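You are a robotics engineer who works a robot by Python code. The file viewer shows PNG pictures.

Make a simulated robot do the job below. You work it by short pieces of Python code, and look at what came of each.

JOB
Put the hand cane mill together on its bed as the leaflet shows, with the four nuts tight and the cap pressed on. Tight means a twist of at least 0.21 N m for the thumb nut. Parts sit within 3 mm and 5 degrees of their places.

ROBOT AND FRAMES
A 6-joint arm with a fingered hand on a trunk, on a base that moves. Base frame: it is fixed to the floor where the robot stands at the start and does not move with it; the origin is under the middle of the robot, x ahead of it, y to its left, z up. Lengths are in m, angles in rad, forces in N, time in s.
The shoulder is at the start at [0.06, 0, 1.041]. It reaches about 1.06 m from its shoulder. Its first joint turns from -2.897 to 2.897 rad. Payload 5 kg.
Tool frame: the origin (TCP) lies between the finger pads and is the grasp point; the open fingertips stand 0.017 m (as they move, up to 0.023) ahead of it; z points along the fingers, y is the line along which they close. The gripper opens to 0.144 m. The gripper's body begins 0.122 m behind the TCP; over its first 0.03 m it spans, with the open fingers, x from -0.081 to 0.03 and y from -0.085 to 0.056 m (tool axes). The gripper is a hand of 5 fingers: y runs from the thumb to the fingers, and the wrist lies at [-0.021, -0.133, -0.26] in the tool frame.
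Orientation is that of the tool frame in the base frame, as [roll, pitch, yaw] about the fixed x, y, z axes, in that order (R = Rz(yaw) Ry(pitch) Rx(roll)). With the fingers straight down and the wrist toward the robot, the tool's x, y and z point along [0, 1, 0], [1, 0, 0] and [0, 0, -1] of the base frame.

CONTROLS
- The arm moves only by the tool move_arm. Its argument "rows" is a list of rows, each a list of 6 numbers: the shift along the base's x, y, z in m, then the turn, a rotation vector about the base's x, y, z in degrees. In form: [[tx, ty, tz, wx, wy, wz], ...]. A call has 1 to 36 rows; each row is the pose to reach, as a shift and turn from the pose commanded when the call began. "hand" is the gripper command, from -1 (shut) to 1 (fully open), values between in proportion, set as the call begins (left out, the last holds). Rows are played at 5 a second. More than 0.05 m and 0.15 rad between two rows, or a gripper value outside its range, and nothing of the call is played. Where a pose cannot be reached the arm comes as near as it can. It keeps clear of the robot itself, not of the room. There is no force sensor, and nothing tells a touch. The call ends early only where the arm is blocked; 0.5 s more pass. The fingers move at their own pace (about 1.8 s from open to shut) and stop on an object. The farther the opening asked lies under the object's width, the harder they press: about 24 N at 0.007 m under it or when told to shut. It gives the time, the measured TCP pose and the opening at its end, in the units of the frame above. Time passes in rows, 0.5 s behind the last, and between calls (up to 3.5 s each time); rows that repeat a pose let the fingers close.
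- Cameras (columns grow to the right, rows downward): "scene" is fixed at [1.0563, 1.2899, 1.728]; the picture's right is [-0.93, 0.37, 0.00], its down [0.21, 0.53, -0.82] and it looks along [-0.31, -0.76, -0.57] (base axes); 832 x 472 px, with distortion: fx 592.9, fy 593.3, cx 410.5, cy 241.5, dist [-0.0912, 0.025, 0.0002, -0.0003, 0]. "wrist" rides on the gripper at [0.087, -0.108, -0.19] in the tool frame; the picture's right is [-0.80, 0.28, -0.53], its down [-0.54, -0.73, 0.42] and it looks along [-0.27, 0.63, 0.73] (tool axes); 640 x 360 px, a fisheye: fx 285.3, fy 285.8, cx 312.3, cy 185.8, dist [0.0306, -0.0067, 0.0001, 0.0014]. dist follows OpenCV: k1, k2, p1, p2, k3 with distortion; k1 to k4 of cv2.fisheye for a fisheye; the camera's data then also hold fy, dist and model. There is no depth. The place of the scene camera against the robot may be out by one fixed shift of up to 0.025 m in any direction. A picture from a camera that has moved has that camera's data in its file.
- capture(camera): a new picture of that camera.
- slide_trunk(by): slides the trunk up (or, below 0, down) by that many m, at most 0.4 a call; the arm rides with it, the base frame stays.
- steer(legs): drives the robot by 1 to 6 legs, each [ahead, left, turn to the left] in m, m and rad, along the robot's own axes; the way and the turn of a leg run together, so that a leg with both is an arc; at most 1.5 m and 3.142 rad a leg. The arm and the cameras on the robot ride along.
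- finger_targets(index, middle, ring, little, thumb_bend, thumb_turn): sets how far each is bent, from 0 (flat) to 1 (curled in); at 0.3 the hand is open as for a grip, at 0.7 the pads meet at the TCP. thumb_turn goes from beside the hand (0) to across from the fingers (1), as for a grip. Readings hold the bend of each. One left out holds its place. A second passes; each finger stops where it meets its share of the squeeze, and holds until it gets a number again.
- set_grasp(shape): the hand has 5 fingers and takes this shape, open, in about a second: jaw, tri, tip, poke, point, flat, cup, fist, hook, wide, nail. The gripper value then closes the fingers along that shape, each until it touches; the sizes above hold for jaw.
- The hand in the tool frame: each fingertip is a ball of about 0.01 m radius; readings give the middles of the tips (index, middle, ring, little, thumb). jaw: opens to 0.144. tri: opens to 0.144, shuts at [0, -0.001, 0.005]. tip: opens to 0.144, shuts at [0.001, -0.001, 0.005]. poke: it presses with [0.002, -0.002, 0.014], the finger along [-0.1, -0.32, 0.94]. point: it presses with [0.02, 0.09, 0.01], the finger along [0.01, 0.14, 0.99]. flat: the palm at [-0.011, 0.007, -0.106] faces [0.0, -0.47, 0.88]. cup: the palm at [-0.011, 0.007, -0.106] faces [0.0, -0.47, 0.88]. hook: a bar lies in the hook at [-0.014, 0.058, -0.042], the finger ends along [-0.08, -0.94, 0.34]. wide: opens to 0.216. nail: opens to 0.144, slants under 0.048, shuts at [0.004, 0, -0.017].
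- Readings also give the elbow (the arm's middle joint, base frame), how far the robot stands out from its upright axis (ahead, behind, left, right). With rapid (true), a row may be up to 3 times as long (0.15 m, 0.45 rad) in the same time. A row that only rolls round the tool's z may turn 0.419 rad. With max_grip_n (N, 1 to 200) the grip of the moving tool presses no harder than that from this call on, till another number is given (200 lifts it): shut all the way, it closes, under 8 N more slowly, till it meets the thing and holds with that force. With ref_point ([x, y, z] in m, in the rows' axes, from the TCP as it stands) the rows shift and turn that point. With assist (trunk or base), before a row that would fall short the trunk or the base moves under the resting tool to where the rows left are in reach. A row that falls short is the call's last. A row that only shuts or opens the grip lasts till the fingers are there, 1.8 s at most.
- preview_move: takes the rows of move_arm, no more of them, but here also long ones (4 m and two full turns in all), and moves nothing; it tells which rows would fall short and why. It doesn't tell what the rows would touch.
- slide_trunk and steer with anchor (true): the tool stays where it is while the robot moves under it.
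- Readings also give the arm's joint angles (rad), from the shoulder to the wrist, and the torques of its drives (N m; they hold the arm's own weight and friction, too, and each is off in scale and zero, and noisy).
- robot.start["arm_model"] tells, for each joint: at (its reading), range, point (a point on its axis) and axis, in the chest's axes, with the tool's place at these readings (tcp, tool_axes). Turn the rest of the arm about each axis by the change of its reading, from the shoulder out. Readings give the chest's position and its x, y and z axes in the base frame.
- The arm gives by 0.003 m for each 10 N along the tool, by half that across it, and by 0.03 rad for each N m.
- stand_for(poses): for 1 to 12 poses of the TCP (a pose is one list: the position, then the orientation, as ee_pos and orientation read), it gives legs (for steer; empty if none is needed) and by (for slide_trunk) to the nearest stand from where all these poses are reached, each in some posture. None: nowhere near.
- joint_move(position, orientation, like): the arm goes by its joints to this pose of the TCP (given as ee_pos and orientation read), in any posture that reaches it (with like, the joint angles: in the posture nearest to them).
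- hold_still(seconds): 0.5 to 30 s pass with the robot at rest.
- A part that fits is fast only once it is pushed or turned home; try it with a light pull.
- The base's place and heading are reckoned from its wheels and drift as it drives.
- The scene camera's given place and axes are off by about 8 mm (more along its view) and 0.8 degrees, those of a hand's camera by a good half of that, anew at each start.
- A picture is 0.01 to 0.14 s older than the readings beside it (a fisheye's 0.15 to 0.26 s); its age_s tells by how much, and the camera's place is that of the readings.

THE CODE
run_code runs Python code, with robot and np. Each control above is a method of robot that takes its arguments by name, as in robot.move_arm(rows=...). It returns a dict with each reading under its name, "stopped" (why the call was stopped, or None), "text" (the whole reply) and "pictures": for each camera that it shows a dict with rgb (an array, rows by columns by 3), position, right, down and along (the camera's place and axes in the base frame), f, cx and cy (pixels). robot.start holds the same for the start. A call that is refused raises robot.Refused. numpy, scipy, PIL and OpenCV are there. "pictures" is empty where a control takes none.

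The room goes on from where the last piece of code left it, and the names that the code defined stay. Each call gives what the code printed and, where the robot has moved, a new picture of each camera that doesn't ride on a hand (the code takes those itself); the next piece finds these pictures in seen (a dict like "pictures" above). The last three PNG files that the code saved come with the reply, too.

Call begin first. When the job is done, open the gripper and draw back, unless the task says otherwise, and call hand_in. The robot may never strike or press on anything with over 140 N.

Request:
begin()

```text
The code runs in /workdir/runs/start0.
time: 0.0
ee_pos: [0.1599, 0.4263, 1.0776]
orientation: [3.141, 0.001, 1.571]
width: 0.1438
shape: jaw
bend: [0.3, 0.3, 0.3, 0.3, 0.3, 0.97]
fingertips: [[0.0086, 0.0803, 0.005], [-0.0163, 0.0824, 0.0058], [-0.0388, 0.0826, 0.0002], [-0.0612, 0.0804, -0.0263], [0.0004, -0.0833, 0.0026]]
joint angles: [-1.651, -0.119, 0.0, 1.922, -1.176, 1.721, 1.248]
joint torques: [0.35, -13.85, -0.05, -16.75, -2.29, -0.75, 0.12]
elbow: [0.059, -0.0026, 1.3981]
trunk travel left (down, up): [-0.45, 0.14]
robot x, y, heading: [-0.0021, -0.0018, 0.002]
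stands out: [0.319, 0.319, 0.532, 0.319]
chest position: [0.0, 0.0007, 1.0408]
chest axes: [[1.0, 0.0, 0.0003], [0.0, 1.0, -0.0013], [-0.0003, 0.0013, 1.0]]
at 0 s; pictures: scene
```

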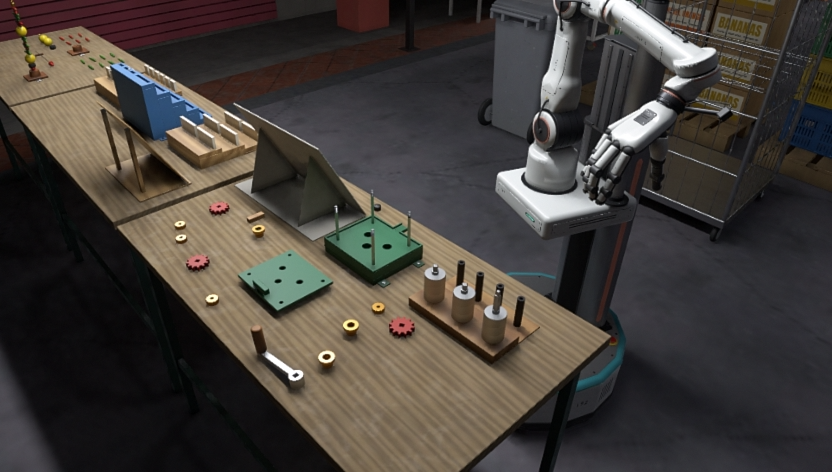

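```python
import numpy as np, cv2, json
from PIL import Image
s=robot.start
for k,v in s.items():
    if k=='pictures':
        for c,p in v.items():
            print(c,{kk:(vv if kk!='rgb' else vv.shape) for kk,vv in p.items()})
    else: print(k,v)
im=s['pictures']['scene']['rgb']
Image.fromarray(im[170:420,150:570]).resize((1680,1000),Image.LANCZOS).save('a.png')
w=robot.capture(camera='wrist')
print(w.keys())
p=w['pictures']['wrist']
print({kk:(vv if kk!='rgb' else vv.shape) for kk,vv in p.items()})
Image.fromarray(p['rgb']).save('w.png')
```

```text
stopped None
text time: 0.0
ee_pos: [0.1599, 0.4263, 1.0776]
orientation: [3.141, 0.001, 1.571]
width: 0.1438
shape: jaw
bend: [0.3, 0.3, 0.3, 0.3, 0.3, 0.97]
fingertips: [[0.0086, 0.0803, 0.005], [-0.0163, 0.0824, 0.0058], [-0.0388, 0.0826, 0.0002], [-0.0612, 0.0804, -0.0263], [0.0004, -0.0833, 0.0026]]
joint angles: [-1.651, -0.119, 0.0, 1.922, -1.176, 1.721, 1.248]
joint torques: [0.35, -13.85, -0.05, -16.75, -2.29, -0.75, 0.12]
elbow: [0.059, -0.0026, 1.3981]
trunk travel left (down, up): [-0.45, 0.14]
robot x, y, heading: [-0.0021, -0.0018, 0.002]
stands out: [0.319, 0.319, 0.532, 0.319]
chest position: [0.0, 0.0007, 1.0408]
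chest axes: [[1.0, 0.0, 0.0003], [0.0, 1.0, -0.0013], [-0.0003, 0.0013, 1.0]]
time 0.0
ee_pos [0.1599, 0.4263, 1.0776]
orientation [3.141, 0.001, 1.571]
width 0.1438
shape jaw
bend [0.3, 0.3, 0.3, 0.3, 0.3, 0.97]
fingertips [[0.0086, 0.0803, 0.005], [-0.0163, 0.0824, 0.0058], [-0.0388, 0.0826, 0.0002], [-0.0612, 0.0804, -0.0263], [0.0004, -0.0833, 0.0026]]
joint angles [-1.651, -0.119, 0.0, 1.922, -1.176, 1.721, 1.248]
joint torques [0.35, -13.85, -0.05, -16.75, -2.29, -0.75, 0.12]
elbow [0.059, -0.0026, 1.3981]
trunk travel left (down, up) [-0.45, 0.14]
robot x, y, heading [-0.0021, -0.0018, 0.002]
stands out [0.319, 0.319, 0.532, 0.319]
chest position [0.0, 0.0007, 1.0408]
chest axes [[1.0, 0.0, 0.0003], [0.0, 1.0, -0.0013], [-0.0003, 0.0013, 1.0]]
scene {'position': array([1.0563, 1.2899, 1.728 ]), 'right': array([-0.9274,  0.3742,  0.    ]), 'down': array([ 0.2118,  0.525 , -0.8243]), 'along': array([-0.3084, -0.7645, -0.5661]), 'f': 592.9, 'cx': 410.5, 'cy': 241.5, 'fy': 593.3, 'dist': array([-0.0912,  0.025 ,  0.0002, -0.0003,  0.    ]), 'model': 'radial', 'age_s': 0.042, 'rgb': (472, 832, 3)}
wrist {'position': array([0.0531, 0.5159, 1.2684]), 'right': array([ 0.2844, -0.7967,  0.5333]), 'down': array([-0.7262, -0.5422, -0.4227]), 'along': array([ 0.626 , -0.2671, -0.7327]), 'f': 285.3, 'cx': 312.3, 'cy': 185.8, 'fy': 285.8, 'dist': array([ 0.0306, -0.0067,  0.0001,  0.0014]), 'model': 'fisheye', 'age_s': 0.232, 'rgb': (360, 640, 3)}
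arm_model {'at': [-1.65091, -0.11798, 0.0, 1.92143, -1.17705, 1.72124, 1.24843], 'range': [[-2.86234, 2.86234], [-1.46608, 2.05949], [0.0, 0.0], [0.03491, 2.56563], [-2.86234, 2.86234], [-2.86234, 2.86234], [-3.00197, 3.00197]], 'point': [[0.0603, -0.0012, -0.1714], [0.0603, -0.0014, 0.0002], [0.0614, -0.014, 0.1056], [0.0607, -0.0046, 0.3561], [0.0497, 0.1317, 0.3641], [0.028, 0.4024, 0.3001], [0.0701, 0.4025, 0.2442]], 'axis': [[-0.0003, 0.0013, -1.0], [-0.9968, -0.0801, 0.0002], [0.0, 0.0, 0.0], [-0.9968, -0.0801, 0.0002], [-0.078, 0.9702, -0.2293], [-0.3556, 0.2759, -0.893], [0.6012, 0.0014, -0.7991]], 'slides': [False, False, False, False, False, False, False], 'tcp': [0.1611, 0.4241, 0.0398], 'tool_axes': [[-0.0001, 1.0, 0.0017], [1.0, 0.0001, -0.0007], [-0.0007, 0.0017, -1.0]]}
dict_keys(['stopped', 'text', 'taken', 'pictures'])
{'position': array([0.0531, 0.5159, 1.2684]), 'right': array([ 0.2844, -0.7967,  0.5333]), 'down': array([-0.7262, -0.5422, -0.4227]), 'along': array([ 0.626 , -0.2671, -0.7327]), 'f': 285.3, 'cx': 312.3, 'cy': 185.8, 'fy': 285.8, 'dist': array([ 0.0306, -0.0067,  0.0001,  0.0014]), 'model': 'fisheye', 'age_s': 0.232, 'rgb': (360, 640, 3)}
at 0 s; pictures: a.png, w.png
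```

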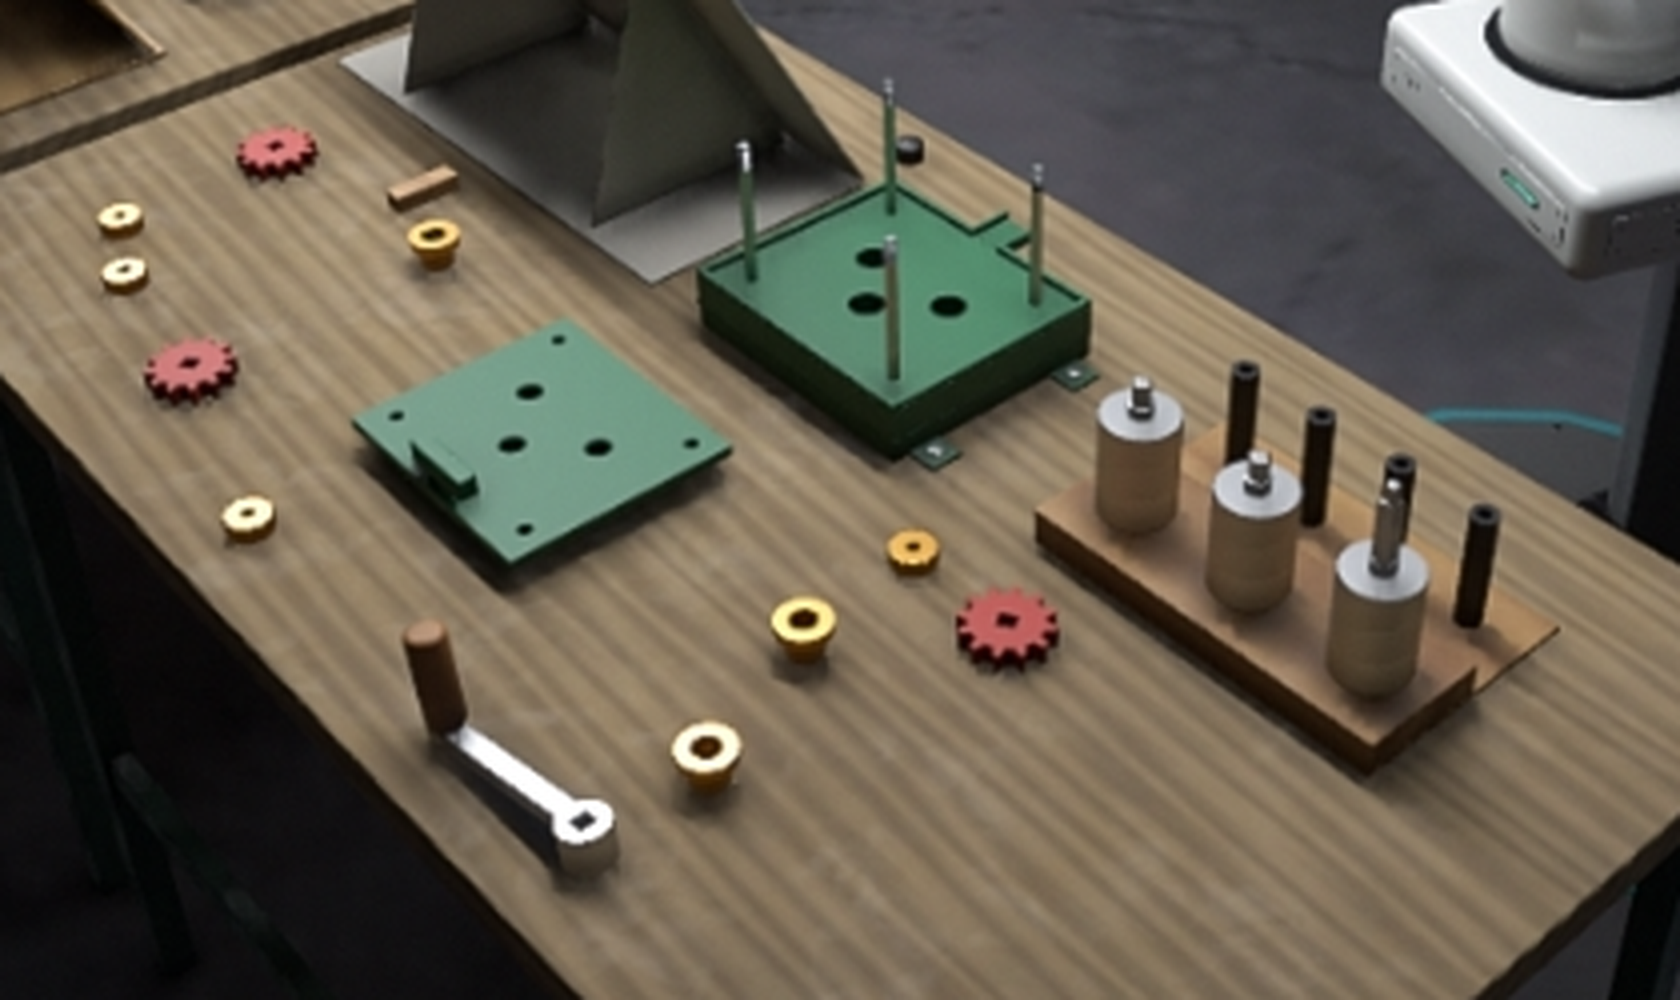

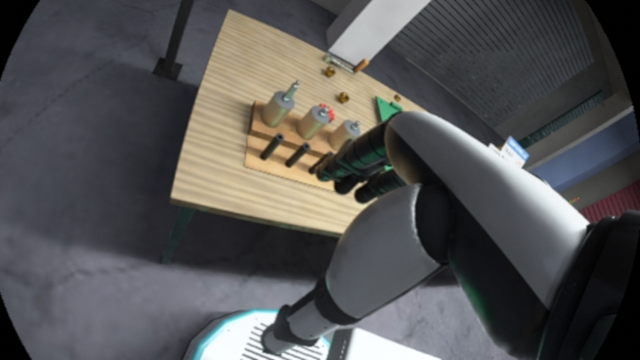

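```python
lib = r'''
import numpy as np, cv2
from PIL import Image, ImageDraw
from scipy.spatial.transform import Rotation as Rot
np.set_printoptions(precision=4, suppress=True, linewidth=160)
def Kof(p): return np.array([[p['f'],0,p['cx']],[0,p['fy'],p['cy']],[0,0,1.]])
def Rc(p): return np.array([p['right'],p['down'],p['along']]).T
def ray(p,uv):
    uv=np.array(uv,float).reshape(-1,1,2)
    if p['model']=='fisheye':
        x=(uv[:,0,0]-p['cx'])/p['f']; y=(uv[:,0,1]-p['cy'])/p['fy']
        rd=np.hypot(x,y); th=rd.copy(); k=p['dist']
        for _ in range(10):
            f=th*(1+k[0]*th**2+k[1]*th**4+k[2]*th**6+k[3]*th**8)-rd
            df=1+3*k[0]*th**2+5*k[1]*th**4+7*k[2]*th**6+9*k[3]*th**8
            th-=f/df
        s=np.sin(th)/np.maximum(rd,1e-9)
        d=np.c_[x*s,y*s,np.cos(th)]
    else:
        n=cv2.undistortPoints(uv,Kof(p),np.array(p['dist'],float)).reshape(-1,2)
        d=np.c_[n,np.ones(len(n))]
    d=d@Rc(p).T
    d/=np.linalg.norm(d,axis=1)[:,None]
    return d[0] if len(d)==1 else d
def proj(p,X):
    X=np.array(X,float); sh=X.shape
    c=(X.reshape(-1,3)-p['position'])@Rc(p)
    k=p['dist']
    if p['model']=='fisheye':
        r=np.hypot(c[:,0],c[:,1]); th=np.arctan2(r,c[:,2])
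        td=th*(1+k[0]*th**2+k[1]*th**4+k[2]*th**6+k[3]*th**8)
        s=td/np.maximum(r,1e-12)
        u=c[:,0]*s; v=c[:,1]*s
    else:
        x=c[:,0]/c[:,2]; y=c[:,1]/c[:,2]; r2=x*x+y*y
        g=1+k[0]*r2+k[1]*r2**2+k[4]*r2**3
        u=x*g+2*k[2]*x*y+k[3]*(r2+2*x*x); v=y*g+k[2]*(r2+2*y*y)+2*k[3]*x*y
    return np.c_[u*p['f']+p['cx'],v*p['fy']+p['cy']].reshape(sh[:-1]+(2,))
def onz(p,uv,z):
    d=ray(p,uv); o=np.array(p['position'])
    if d.ndim==1: return o+d*(z-o[2])/d[2]
    return o+d*((z-o[2])/d[:,2])[:,None]
def tri(obs):
    A=np.zeros((3,3)); b=np.zeros(3)
    for p,uv in obs:
        d=ray(p,uv); M=np.eye(3)-np.outer(d,d); A+=M; b+=M@p['position']
    X=np.linalg.solve(A,b)
    return X,[np.round(proj(p,X)-uv,1) for p,uv in obs]
def crop(p,box,s,name=None,grid=0):
    x0,y0,x1,y1=box
    im=p['rgb'] if isinstance(p,dict) else p
    I=Image.fromarray(im).crop(box).resize((int((x1-x0)*s),int((y1-y0)*s)),Image.BICUBIC)
    if grid:
        d=ImageDraw.Draw(I)
        for x in range((x0//grid+1)*grid,x1,grid):
            d.line([((x-x0+.5)*s,0),((x-x0+.5)*s,8)],fill=(255,255,0)); d.text(((x-x0+.5)*s+2,8),str(x),fill=(255,255,0))
        for y in range((y0//grid+1)*grid,y1,grid):
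            d.line([(0,(y-y0+.5)*s),(8,(y-y0+.5)*s)],fill=(255,255,0)); d.text((10,(y-y0+.5)*s-4),str(y),fill=(255,255,0))
    if name: I.save(name)
    return I
def Rrpy(o): return Rot.from_euler('xyz',o).as_matrix()
def rpy(R): return Rot.from_matrix(R).as_euler('xyz')
def Rz(d): return Rot.from_euler('z',d,degrees=True).as_matrix()
def Ry(d): return Rot.from_euler('y',d,degrees=True).as_matrix()
def Rx(d): return Rot.from_euler('x',d,degrees=True).as_matrix()
R0=np.array([[0,1,0],[1,0,0],[0,0,-1.]]).T
'''
open('lib.py','w').write(lib); exec(lib)
S0=robot.start['pictures']['scene']; W0=robot.start['pictures']['wrist']
crop(W0,(160,0,440,230),5,'a.png',20)
crop(S0,(290,230,570,410),5,'b.png',20)
```

```text
at 0 s; pictures: a.png, b.png
```

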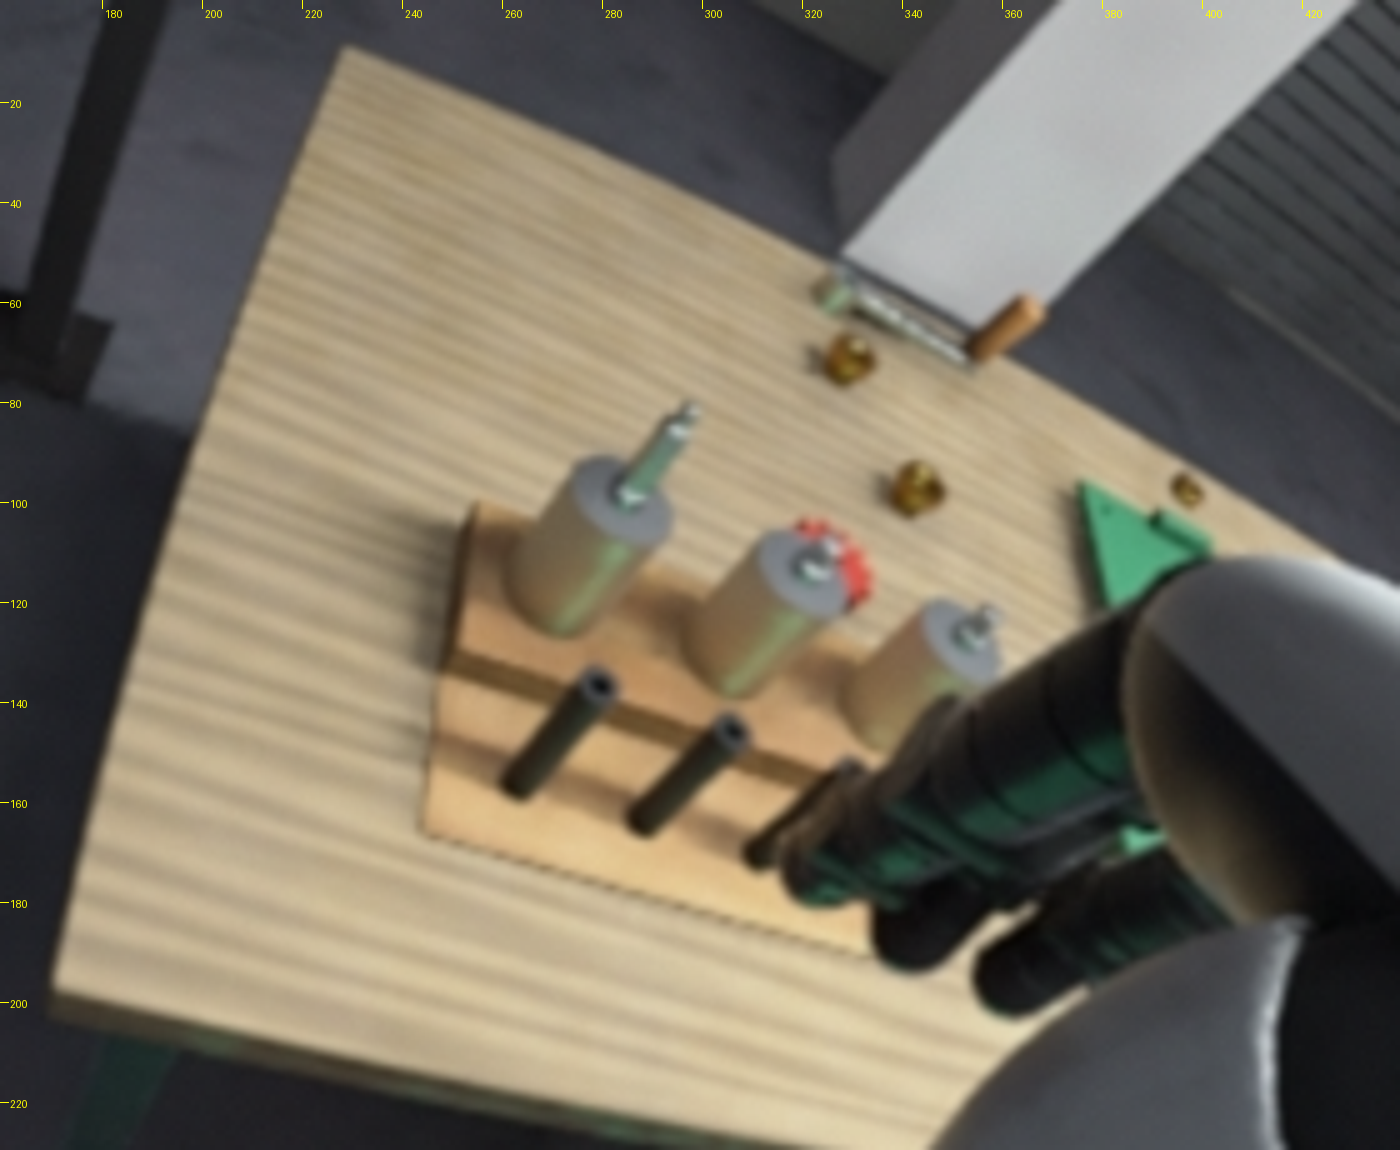

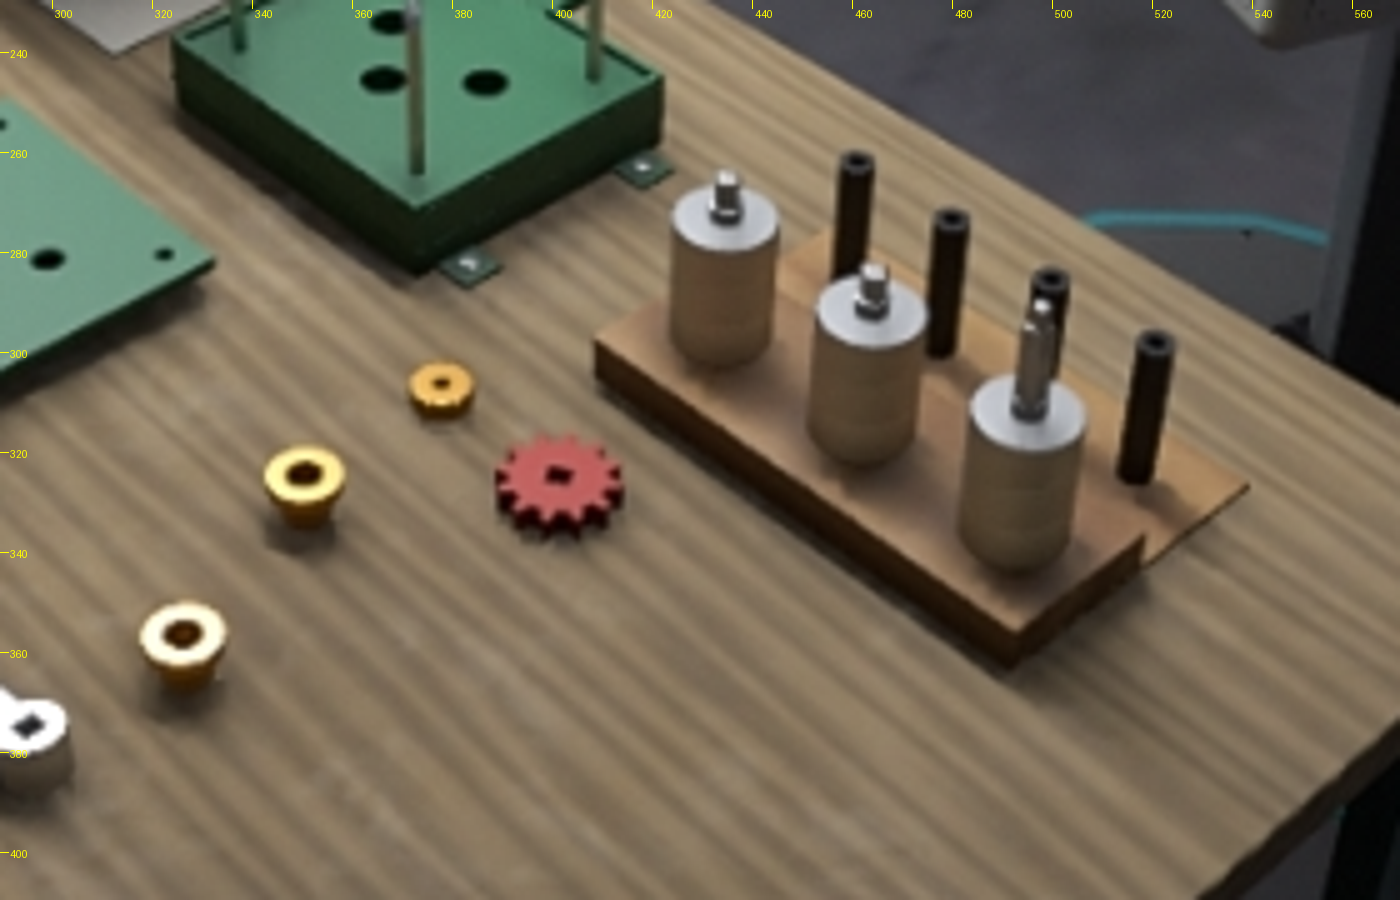

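```python
for n,a,b in [('rack corner',(539,327),(244,165.5)),('sleeve1',(520.5,297.5),(279,136)),('sleeve2',(499.5,285),(305.5,145.5)),('long top',(498,290.5),(297.5,81)),('table corner',(613,337),(169.5,197)),('crank top',(256.5,328.5),(365,60))]:
    print(n,tri([(S0,a),(W0,b)]))
```

```text
rack corner (array([0.405 , 0.4859, 0.8018]), [array([4.7, 4. ]), array([ 6.8, -0.4])])
sleeve1 (array([0.4509, 0.4626, 0.8833]), [array([4.6, 4.9]), array([ 7.6, -0.6])])
sleeve2 (array([0.4735, 0.4065, 0.8826]), [array([4.1, 5.1]), array([ 7.3, -0.6])])
long top (array([0.5344, 0.4966, 0.9544]), [array([4.3, 5.3]), array([ 7.1, -0.6])])
table corner (array([0.2604, 0.5709, 0.7973]), [array([5. , 2.4]), array([ 6.8, -0.4])])
crank top (array([1.0116, 0.3487, 0.8826]), [array([3.2, 6.8]), array([ 4.4, -0.6])])
at 0 s; pictures: none, as the robot has not moved
```

```python
ZT=0.80
for n,uv,h in [('gearA',(219,208),.01),('gearB',(198,262),.01),('gearC',(402,326),.01),('nut1',(180,224),.01),('nut2',(181,238),.01),('nut3',(212,299),.01),('nut4',(378,306),.01),('wedge',(256,217),.01),('bush1',(258,229),.025),('bush2',(350,324),.025),('bush3',(326,356),.025),('cap',(377,206),.01),('crankhub',(296,375),.025),('plate c1',(238,275),.015),('plate c2',(291,250),.015),('plate c3',(333,282),.015),('plate c4',(277,310),.015),('bed c1',(324,238),.04),('bed c2',(372,215),.04),('bed c3',(422,244),.04),('bed c4',(373,271),.04),('stand base1',(235,185),0),('stand base2',(312,240),0),('stand base3',(365,215),0),('table',(613,337),0),('table',(118,226),0),('table',(345,470),0),('table',(260,163),0)]:
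    print(n,onz(S0,uv,ZT+h))
crop(S0,(200,80,440,260),6,'a.png',20)
```

```text
gearA [ 1.0243 -0.3308  0.81  ]
gearB [ 1.1106 -0.0709  0.81  ]
gearC [0.7007 0.3568 0.81  ]
nut1 [ 1.1422 -0.2829  0.81  ]
nut2 [ 1.1448 -0.206   0.81  ]
nut3 [1.0934 0.0982 0.81  ]
nut4 [0.7281 0.271  0.81  ]
wedge [ 0.9285 -0.2367  0.81  ]
bush1 [ 0.9362 -0.1461  0.825 ]
bush2 [0.8123 0.3225 0.825 ]
bush3 [0.889 0.399 0.825]
cap [ 0.579  -0.1617  0.81  ]
crankhub [0.9605 0.4286 0.825 ]
plate c1 [1.0199 0.0323 0.815 ]
plate c2 [ 0.8702 -0.0255  0.815 ]
plate c3 [0.8033 0.1494 0.815 ]
plate c4 [0.9544 0.2024 0.815 ]
bed c1 [ 0.7808 -0.0112  0.84  ]
bed c2 [ 0.6241 -0.0729  0.84  ]
bed c3 [0.5488 0.1128 0.84  ]
bed c4 [0.7065 0.1753 0.84  ]
stand base1 [ 0.9574 -0.4762  0.8   ]
stand base2 [ 0.8021 -0.0727  0.8   ]
stand base3 [ 0.6238 -0.1421  0.8   ]
table [0.2683 0.5621 0.8   ]
table [ 1.3179 -0.3598  0.8   ]
table [0.929  0.6615 0.8   ]
table [ 0.8539 -0.6021  0.8   ]
at 0 s; pictures: a.png
```

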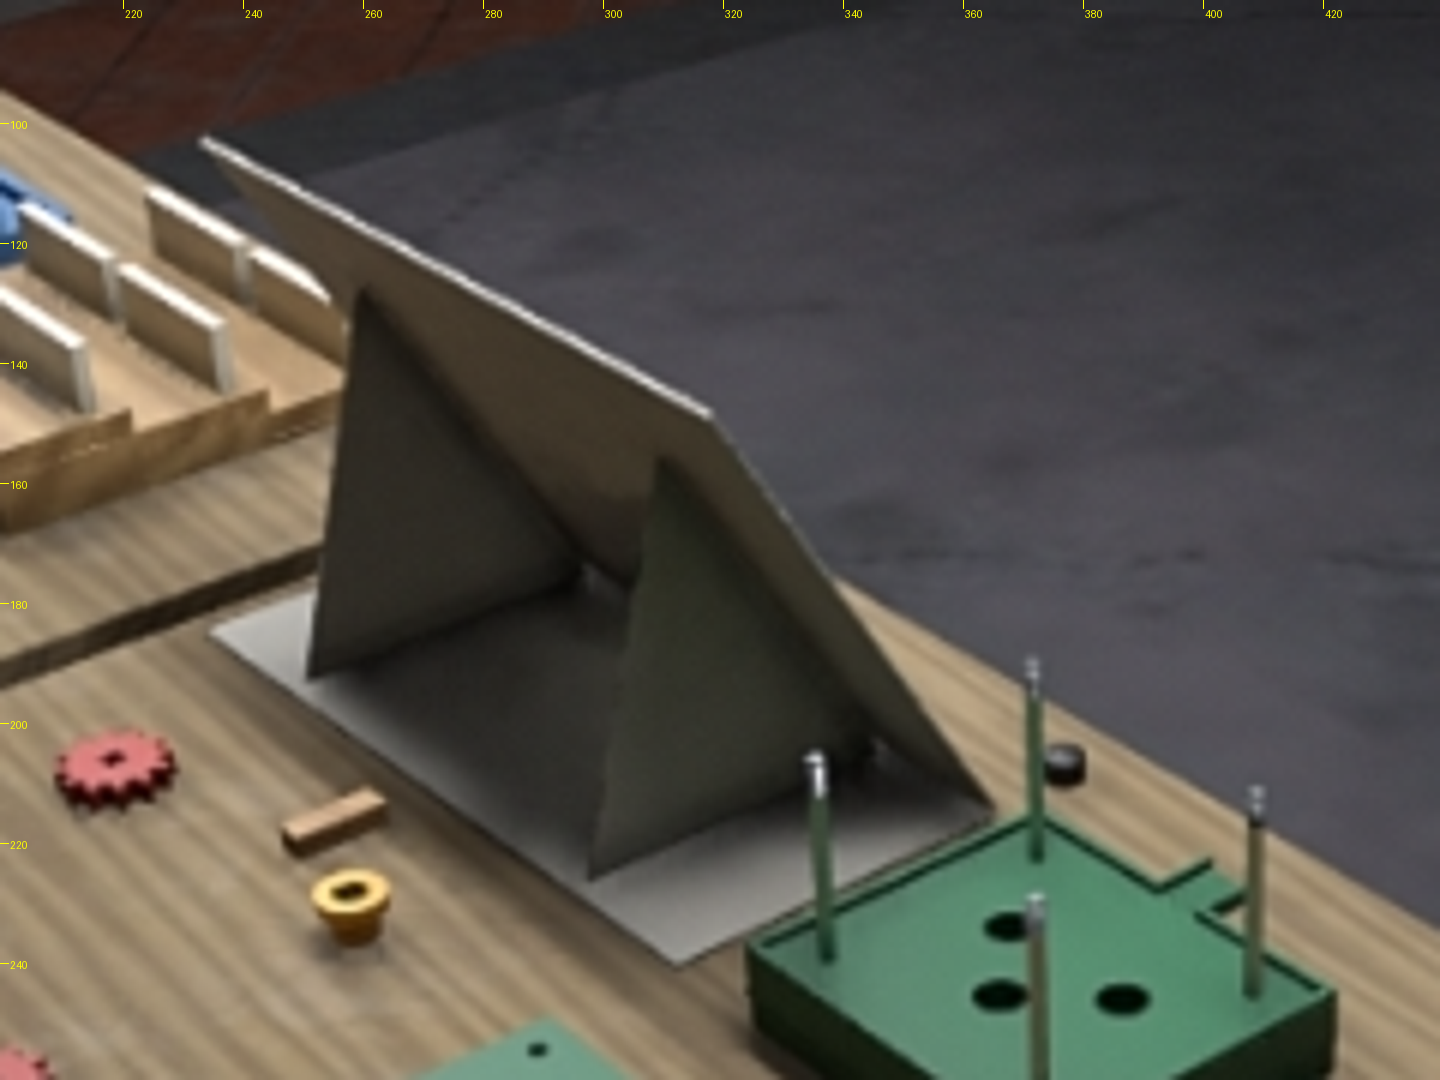

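```python
lib2 = r'''
import pickle, time
from scipy.optimize import least_squares
AM=robot.start['arm_model']
_at=np.array(AM['at']); _pt=np.array(AM['point']); _ax=np.array(AM['axis']); _rg=np.array(AM['range'])
_tcp=np.array(AM['tcp']); _ta=np.array(AM['tool_axes']).T
_u,_s,_v=np.linalg.svd(_ta); _ta=_u@_v
JI=[0,1,3,4,5,6]
def fk(q,pts=False):
    R=np.eye(3); t=np.zeros(3); P=[]
    for i in range(7):
        P.append(R@_pt[i]+t)
        if i==2: continue
        a=_ax[i]/np.linalg.norm(_ax[i])
        Ri=Rot.from_rotvec(a*(q[i]-_at[i])).as_matrix()
        ti=_pt[i]-Ri@_pt[i]
        t=R@ti+t; R=R@Ri
    if pts: return R@_tcp+t,R@_ta,np.array(P)
    return R@_tcp+t,R@_ta
def chest(): return np.array(ST['r']['chest position']),np.array(ST['r']['chest axes']).T
def ik(p,R,q0=None,ch=None):
    c,C=chest() if ch is None else ch
    pl=C.T@(np.array(p)-c); Rl=C.T@R
    q0=np.array(ST['r']['joint angles'] if q0 is None else q0,float)
    def f(x):
        q=q0.copy(); q[JI]=x; a,b=fk(q)
        return np.r_[a-pl,0.2*Rot.from_matrix(b@Rl.T).as_rotvec()]
    x0=np.clip(q0[JI],_rg[JI,0]+1e-3,_rg[JI,1]-1e-3)
    s=least_squares(f,x0,bounds=(_rg[JI,0],_rg[JI,1]),max_nfev=60)
    q=q0.copy(); q[JI]=s.x
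    return q,np.linalg.norm(s.fun)
def ikall(p,R,n=25,ch=None):
    out=[]; rs=np.random.RandomState(0)
    for k in range(n):
        q0=rs.uniform(_rg[:,0],_rg[:,1]); q0[1]=rs.uniform(0,1)
        q,e=ik(p,R,q0,ch)
        if e<1e-3 and all(np.abs(q-o).max()>0.05 for o in out): out.append(q)
    return out
def upd(r,cmd=None):
    ST['r']=r
    if cmd is not None: ST['p'],ST['R']=np.array(cmd[0],float),np.array(cmd[1])
    return r
def pos(): return np.array(ST['r']['ee_pos'])
def ori(): return Rrpy(ST['r']['orientation'])
def sync(): ST['p'],ST['R']=pos(),ori()
def show(r=None):
    r=r or ST['r']
    print('t',r['time'],'pos',r['ee_pos'],'ori',r['orientation'],'w',r['width'],'q',r['joint angles'],'stop',r['stopped'])
def path(wps,step=0.04,astep=0.12):
    P,Rr=ST['p'],ST['R']; out=[]
    for p,R in wps:
        p=P if p is None else np.array(p,float); R=Rr if R is None else R
        rv=Rot.from_matrix(R@Rr.T).as_rotvec()
        n=max(1,int(np.ceil(np.linalg.norm(p-P)/step-1e-6)),int(np.ceil(np.linalg.norm(rv)/astep-1e-6)))
        for i in range(1,n+1):
            out.append((P+(p-P)*i/n,Rot.from_rotvec(rv*i/n).as_matrix()@Rr))
        P,Rr=p,R
    return out
def torows(ps):
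    return [[float(x) for x in np.r_[p-ST['p'],np.degrees(Rot.from_matrix(R@ST['R'].T).as_rotvec())]] for p,R in ps]
class Stop(Exception): pass
def play(ps,strict=True,**kw):
    for i in range(0,len(ps),36):
        c=ps[i:i+36]
        r=robot.move_arm(rows=torows(c),**kw); upd(r,c[-1]); kw.pop('hand',None)
        if r['stopped']:
            print('STOPPED:',r['stopped']); sync()
            if strict: raise Stop(r['text'])
            return r
    return r
def go(p=None,R=None,step=0.04,astep=0.12,hold=0,**kw):
    ps=path([(p,R)],step,astep); ps+= [ps[-1]]*hold
    return play(ps,**kw)
def gos(wps,step=0.04,astep=0.12,hold=0,**kw):
    ps=path(wps,step,astep); ps+= [ps[-1]]*hold
    return play(ps,**kw)
def rel(d,**kw): return go(ST['p']+np.array(d,float),**kw)
def prev(wps):
    ps=[(np.array(p,float),R) for p,R in wps]
    return robot.preview_move(rows=torows(ps))['text']
def jm(p,R,like=None):
    kw={} if like is None else {'like':[float(x) for x in like]}
    r=robot.joint_move(position=[float(x) for x in p],orientation=[float(x) for x in rpy(R)],**kw); upd(r,(p,R))
    if r['stopped']: print('STOPPED',r['stopped']); sync()
    return r
def shape(s): return upd(robot.set_grasp(shape=s))
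def still(t=0.5): return upd(robot.hold_still(seconds=t))
def cap(cam='wrist',name=None,wait=0):
    if wait: still(wait)
    p=robot.capture(camera=cam)['pictures'][cam]
    p['tp']=pos(); p['tR']=ori(); p['read']={k:v for k,v in ST['r'].items() if k not in('pictures','text')}
    if name: PIC[name]=p; pickle.dump(p,open('pic_%s.pkl'%name,'wb'))
    return p
def big(p,name='a.png',s=2.5):
    h,w=p['rgb'].shape[:2]
    return crop(p,(0,0,w,h),s,name,40)
'''
open('lib2.py','w').write(lib2)
ST={'r':robot.start}; PIC={}
exec(lib2); sync()
# camera in the tool frame
CT=ori().T@(W0['position']-pos()); CR=ori().T@Rc(W0)
print(CT,CR)
print(fk(ST['r']['joint angles']))
U=np.array([0.933,0.36,0]); V=np.array([-0.36,0.933,0])
LC=np.array([0.775,-0.315,0.92])
for yaw in (-20,0,20,40):
  for pitch in (0,-15,-30):
    R=Rz(yaw)@Ry(pitch)@R0
    cam=LC-U*0.30+np.array([0,0,0.2])
    p=cam-R@CT
    fake=dict(W0); fake['position']=cam; fake['right'],fake['down'],fake['along']=(R@CR).T
    cs=[LC+a*V*0.215+b*(U*0.08+np.array([0,0,.115])) for a,b in((1,1),(-1,1),(-1,-1),(1,-1))]
    print(yaw,pitch,p,proj(fake,cs).round().tolist(),ik(p,R))
```

```text
[ 0.0894 -0.1067 -0.191 ] [[-0.7973 -0.5416 -0.2665]
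 [ 0.2846 -0.7266  0.6255]
 [-0.5323  0.4228  0.7333]]
(array([0.1608, 0.4239, 0.0399]), array([[-0.0005,  1.    , -0.0017],
       [ 1.    ,  0.0005,  0.0019],
       [ 0.0019, -0.0017, -1.    ]]))
-20 0 [ 0.5647 -0.5435  0.929 ] [[-24.0, -111.0], [317.0, -50.0], [269.0, 133.0], [-36.0, 142.0]] (array([ 0.9475,  0.6331,  0.    ,  1.3125, -2.3808, -0.8321,  2.4327]), np.float64(9.768556137643945e-10))
-20 -15 [ 0.6078 -0.5592  0.9632] [[-46.0, -73.0], [270.0, 13.0], [227.0, 196.0], [-81.0, 193.0]] (array([ 0.9628,  0.6003,  0.    ,  1.3885, -1.9848, -0.6685,  2.0031]), np.float64(1.095844233762795e-09))
-20 -30 [ 0.641  -0.5713  1.008 ] [[-71.0, -37.0], [225.0, 75.0], [188.0, 261.0], [-134.0, 241.0]] (array([ 0.976 ,  0.5816,  0.    ,  1.4526, -1.4307, -0.6623,  1.5012]), np.float64(5.73749754222491e-09))
0 0 [ 0.6018 -0.5124  0.929 ] [[107.0, -119.0], [402.0, 15.0], [318.0, 182.0], [32.0, 98.0]] (array([ 0.9173,  0.743 ,  0.    ,  1.1325, -2.2109, -1.1025,  2.2264]), np.float64(7.951217338102103e-14))
0 -15 [ 0.6476 -0.5124  0.9632] [[76.0, -63.0], [352.0, 72.0], [280.0, 242.0], [-10.0, 153.0]] (array([ 0.9377,  0.7161,  0.    ,  1.2002, -1.8859, -1.0129,  1.9412]), np.float64(5.57063602696865e-14))
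0 -30 [ 0.683  -0.5124  1.008 ] [[43.0, -10.0], [307.0, 131.0], [245.0, 306.0], [-55.0, 208.0]] (array([ 0.9551,  0.7019,  0.    ,  1.2574, -1.5069, -1.0241,  1.662 ]), np.float64(4.51742585489723e-12))
20 0 [ 0.6259 -0.4706  0.929 ] [[222.0, -95.0], [472.0, 95.0], [354.0, 241.0], [106.0, 81.0]] (array([ 0.8745,  0.8414,  0.    ,  0.9665, -2.0867, -1.3879,  2.0988]), np.float64(2.462858738670706e-13))
20 -15 [ 0.6689 -0.4549  0.9632] [[181.0, -32.0], [424.0, 143.0], [321.0, 299.0], [64.0, 142.0]] (array([ 0.8976,  0.8252,  0.    ,  1.0169, -1.7998, -1.3605,  1.9311]), np.float64(2.324114889394116e-10))
20 -30 [ 0.7022 -0.4428  1.008 ] [[141.0, 29.0], [382.0, 195.0], [294.0, 361.0], [21.0, 202.0]] (array([ 0.917 ,  0.8188,  0.    ,  1.0607, -1.4915, -1.3943,  1.7848]), np.float64(1.7817775740276662e-08))
40 0 [ 0.6343 -0.4229  0.929 ] [[322.0, -47.0], [524.0, 187.0], [374.0, 309.0], [178.0, 89.0]] (array([ 0.8237,  0.9135,  0.    ,  0.842 , -1.98  , -1.6704,  2.0025]), np.float64(3.224204083901509e-12))
40 -15 [ 0.6694 -0.3935  0.9632] [[274.0, 15.0], [485.0, 224.0], [349.0, 365.0], [136.0, 152.0]] (array([ 0.8475,  0.9149,  0.    ,  0.8621, -1.6983, -1.711 ,  1.945 ]), np.float64(1.7502932121980648e-09))
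40 -30 [ 0.6965 -0.3708  1.008 ] [[229.0, 78.0], [451.0, 266.0], [332.0, 423.0], [94.0, 216.0]] (array([ 0.8672,  0.9215,  0.    ,  0.8832, -1.4088, -1.7787,  1.9096]), np.float64(5.5611082697564837e-14))
at 0 s; pictures: none, as the robot has not moved
```

```python
R=Rz(20)@Ry(-25)@R0
cam=LC-U*0.36+np.array([0,0,0.27])+V*0.0
pv=cam-R@CT
print(pv)
for q in ikall(pv,R): print(q)
print(prev([(np.array([0.45,0.35,1.2]),R0),(np.array([0.6,0,1.2]),Rz(10)@R0),(pv+[0,0,.12],R),(pv,R)]))
```

```text
[ 0.6364 -0.468   1.062 ]
[ 0.9965  0.7254  0.      1.0329  0.6652  1.529  -2.0823]
[ 0.9964  0.7255  0.      1.0331 -1.5817 -1.5291  1.9538]
every row is in reach
fingertips at the last pose, as now bent (base frame): [[0.705, -0.434, 1.094], [0.715, -0.457, 1.093], [0.721, -0.479, 1.099], [0.716, -0.505, 1.122], [0.568, -0.494, 1.027]]
at 0 s; pictures: scene
```

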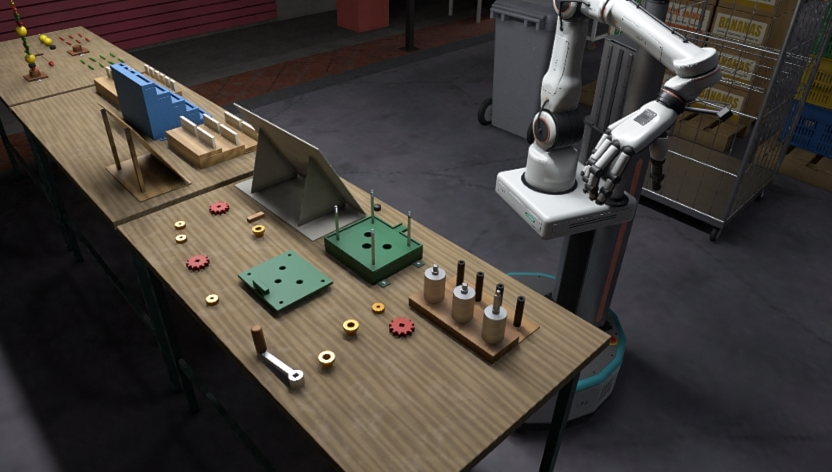

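```python
gos([(np.array([0.45,0.35,1.2]),R0)]); show(); cap(name='o1',wait=0.5)
gos([(np.array([0.6,0,1.2]),Rz(10)@R0)]); show(); cap(name='o2',wait=0.5)
gos([(pv+[0,0,.12],R),(pv,R)]); show(); p=cap(name='l1',wait=0.5)
big(PIC['o1'],'a.png',2); big(PIC['o2'],'b.png',2); big(p,'c.png',2.5)
```

```text
t 2.8 pos [0.4516, 0.3503, 1.2007] ori [3.141, 0.001, 1.571] w 0.1438 q [-0.906, -0.082, 0.0, 1.588, -0.951, 1.48, 0.546] stop None
t 6.2 pos [0.6007, -0.0023, 1.2014] ori [3.14, -0.001, 1.745] w 0.1438 q [0.113, -0.089, 0.0, 1.593, -0.124, 1.197, -0.668] stop None
t 10.9 pos [0.6378, -0.4675, 1.0639] ori [2.706, -0.001, 1.923] w 0.1438 q [0.995, 0.723, 0.0, 1.03, 0.66, 1.534, -2.077] stop None
at 11 s; pictures: scene, a.png, b.png, c.png
```

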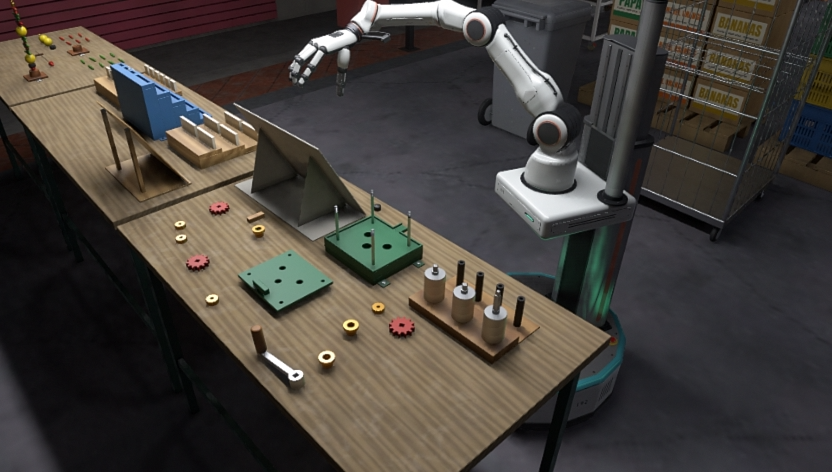

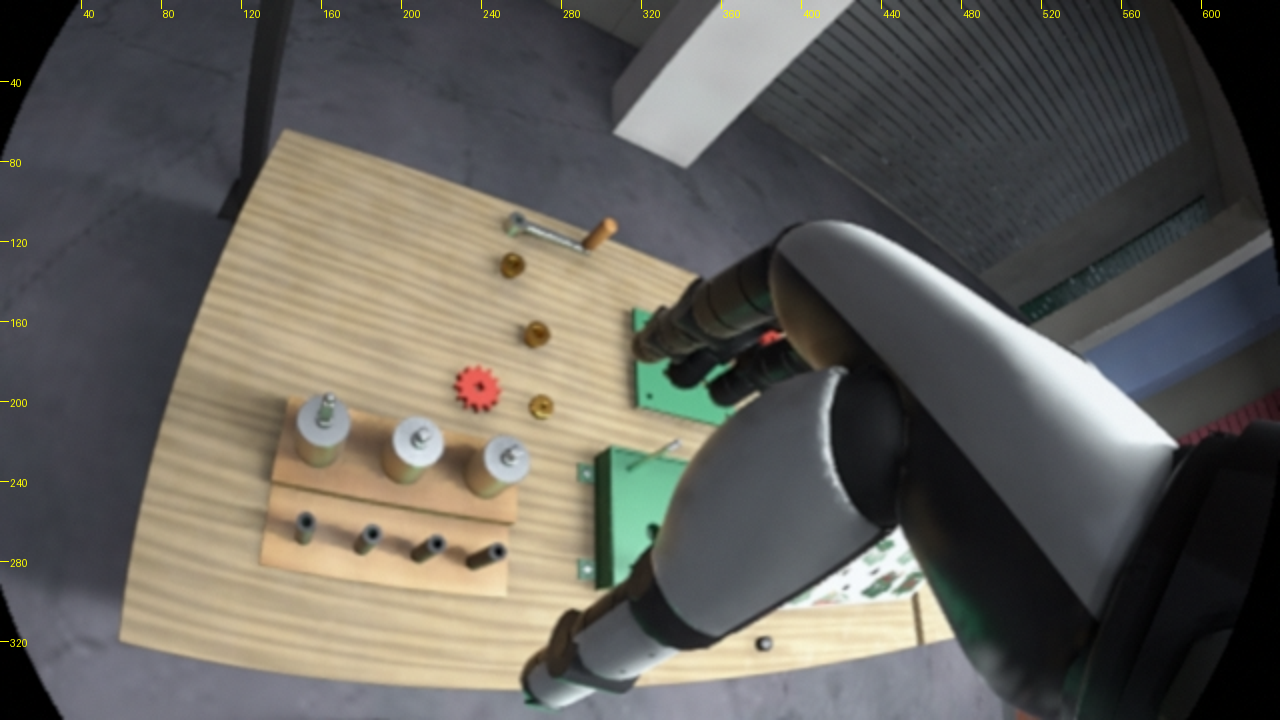

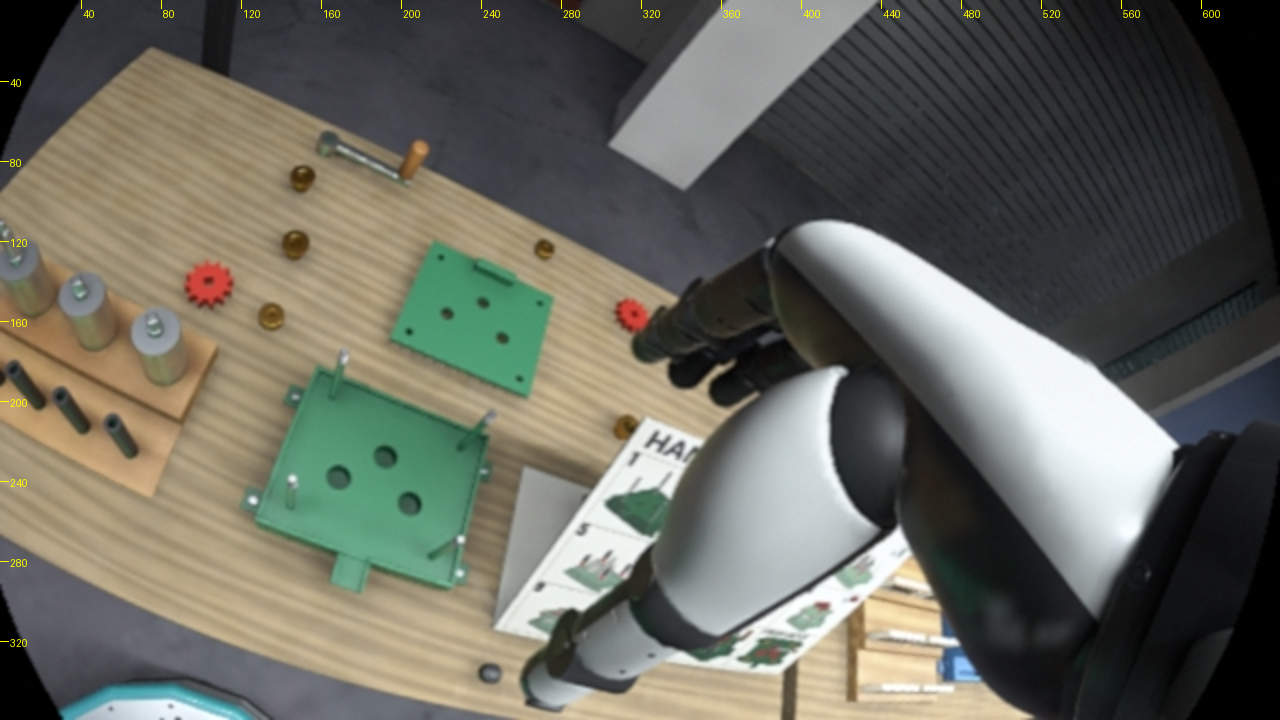

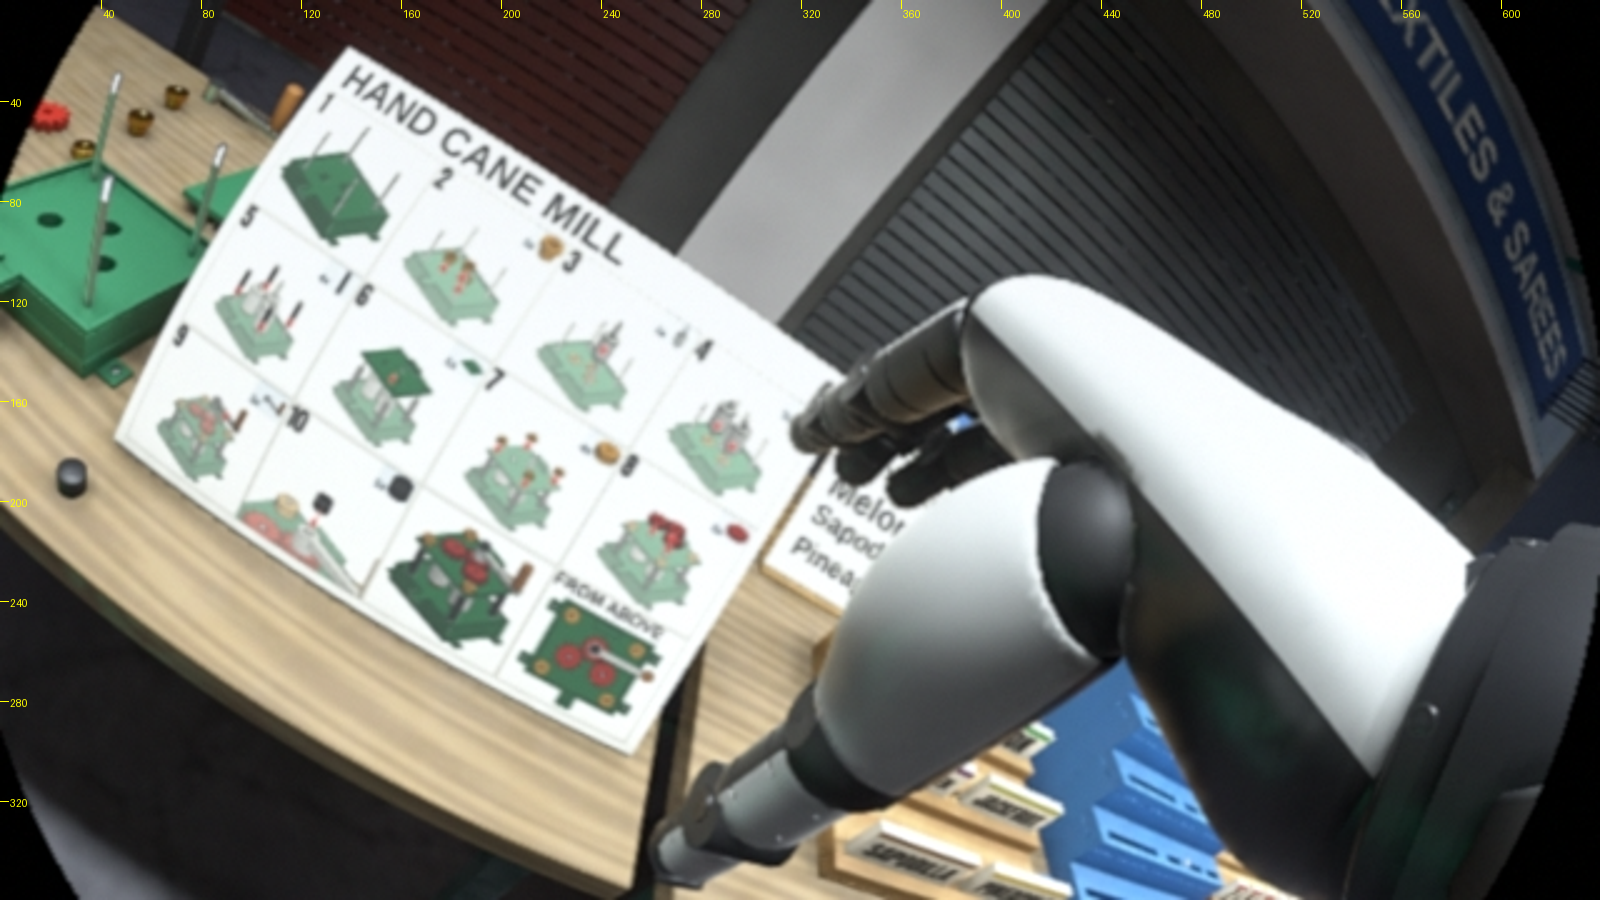

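```python
l1=PIC['l1']; o2=PIC['o2']
TL,e=tri([(l1,(139,18.5)),(o2,(322.5,208.5))]);print(TL,e)
BL,e=tri([(l1,(45.5,175)),(o2,(247,314))]);print(BL,e)
BR,e=tri([(l1,(253,301)),(o2,(390,335))]);print(BR,e)
def rect(p,O,ex,ey,w,h,res,name=None):
    xs=np.arange(0,w,res); ys=np.arange(0,h,res)
    G=O+xs[None,:,None]*ex+ys[:,None,None]*ey
    uv=proj(p,G).astype(np.float32)
    im=cv2.remap(p['rgb'],uv[...,0],uv[...,1],cv2.INTER_CUBIC)
    if name: Image.fromarray(im).save(name)
    return im
ex=(BR-BL); LW=np.linalg.norm(ex); ex/=LW; ey=BL-TL; LH=np.linalg.norm(ey); ey/=LH
print(LW,LH,ex,ey,ex@ey)
rect(l1,TL-0.005*ex-0.005*ey,ex,ey,LW+.01,LH+.01,0.00025,'a.png');
```

```text
[ 0.7551 -0.0355  1.0622] [array([-0.1,  0. ]), array([ 0.1, -0.1])]
[ 0.6194 -0.0934  0.8017] [array([ 0.2, -0.1]), array([-0.2,  0.1])]
[ 0.7846 -0.4822  0.8007] [array([ 0.9, -0.5]), array([-0.6,  0.3])]
0.4223727115831563 0.29937808643437497 [ 0.391  -0.9204 -0.0023] [-0.4533 -0.1934 -0.8701] 0.0027657727408065156
at 11 s; pictures: a.png
```

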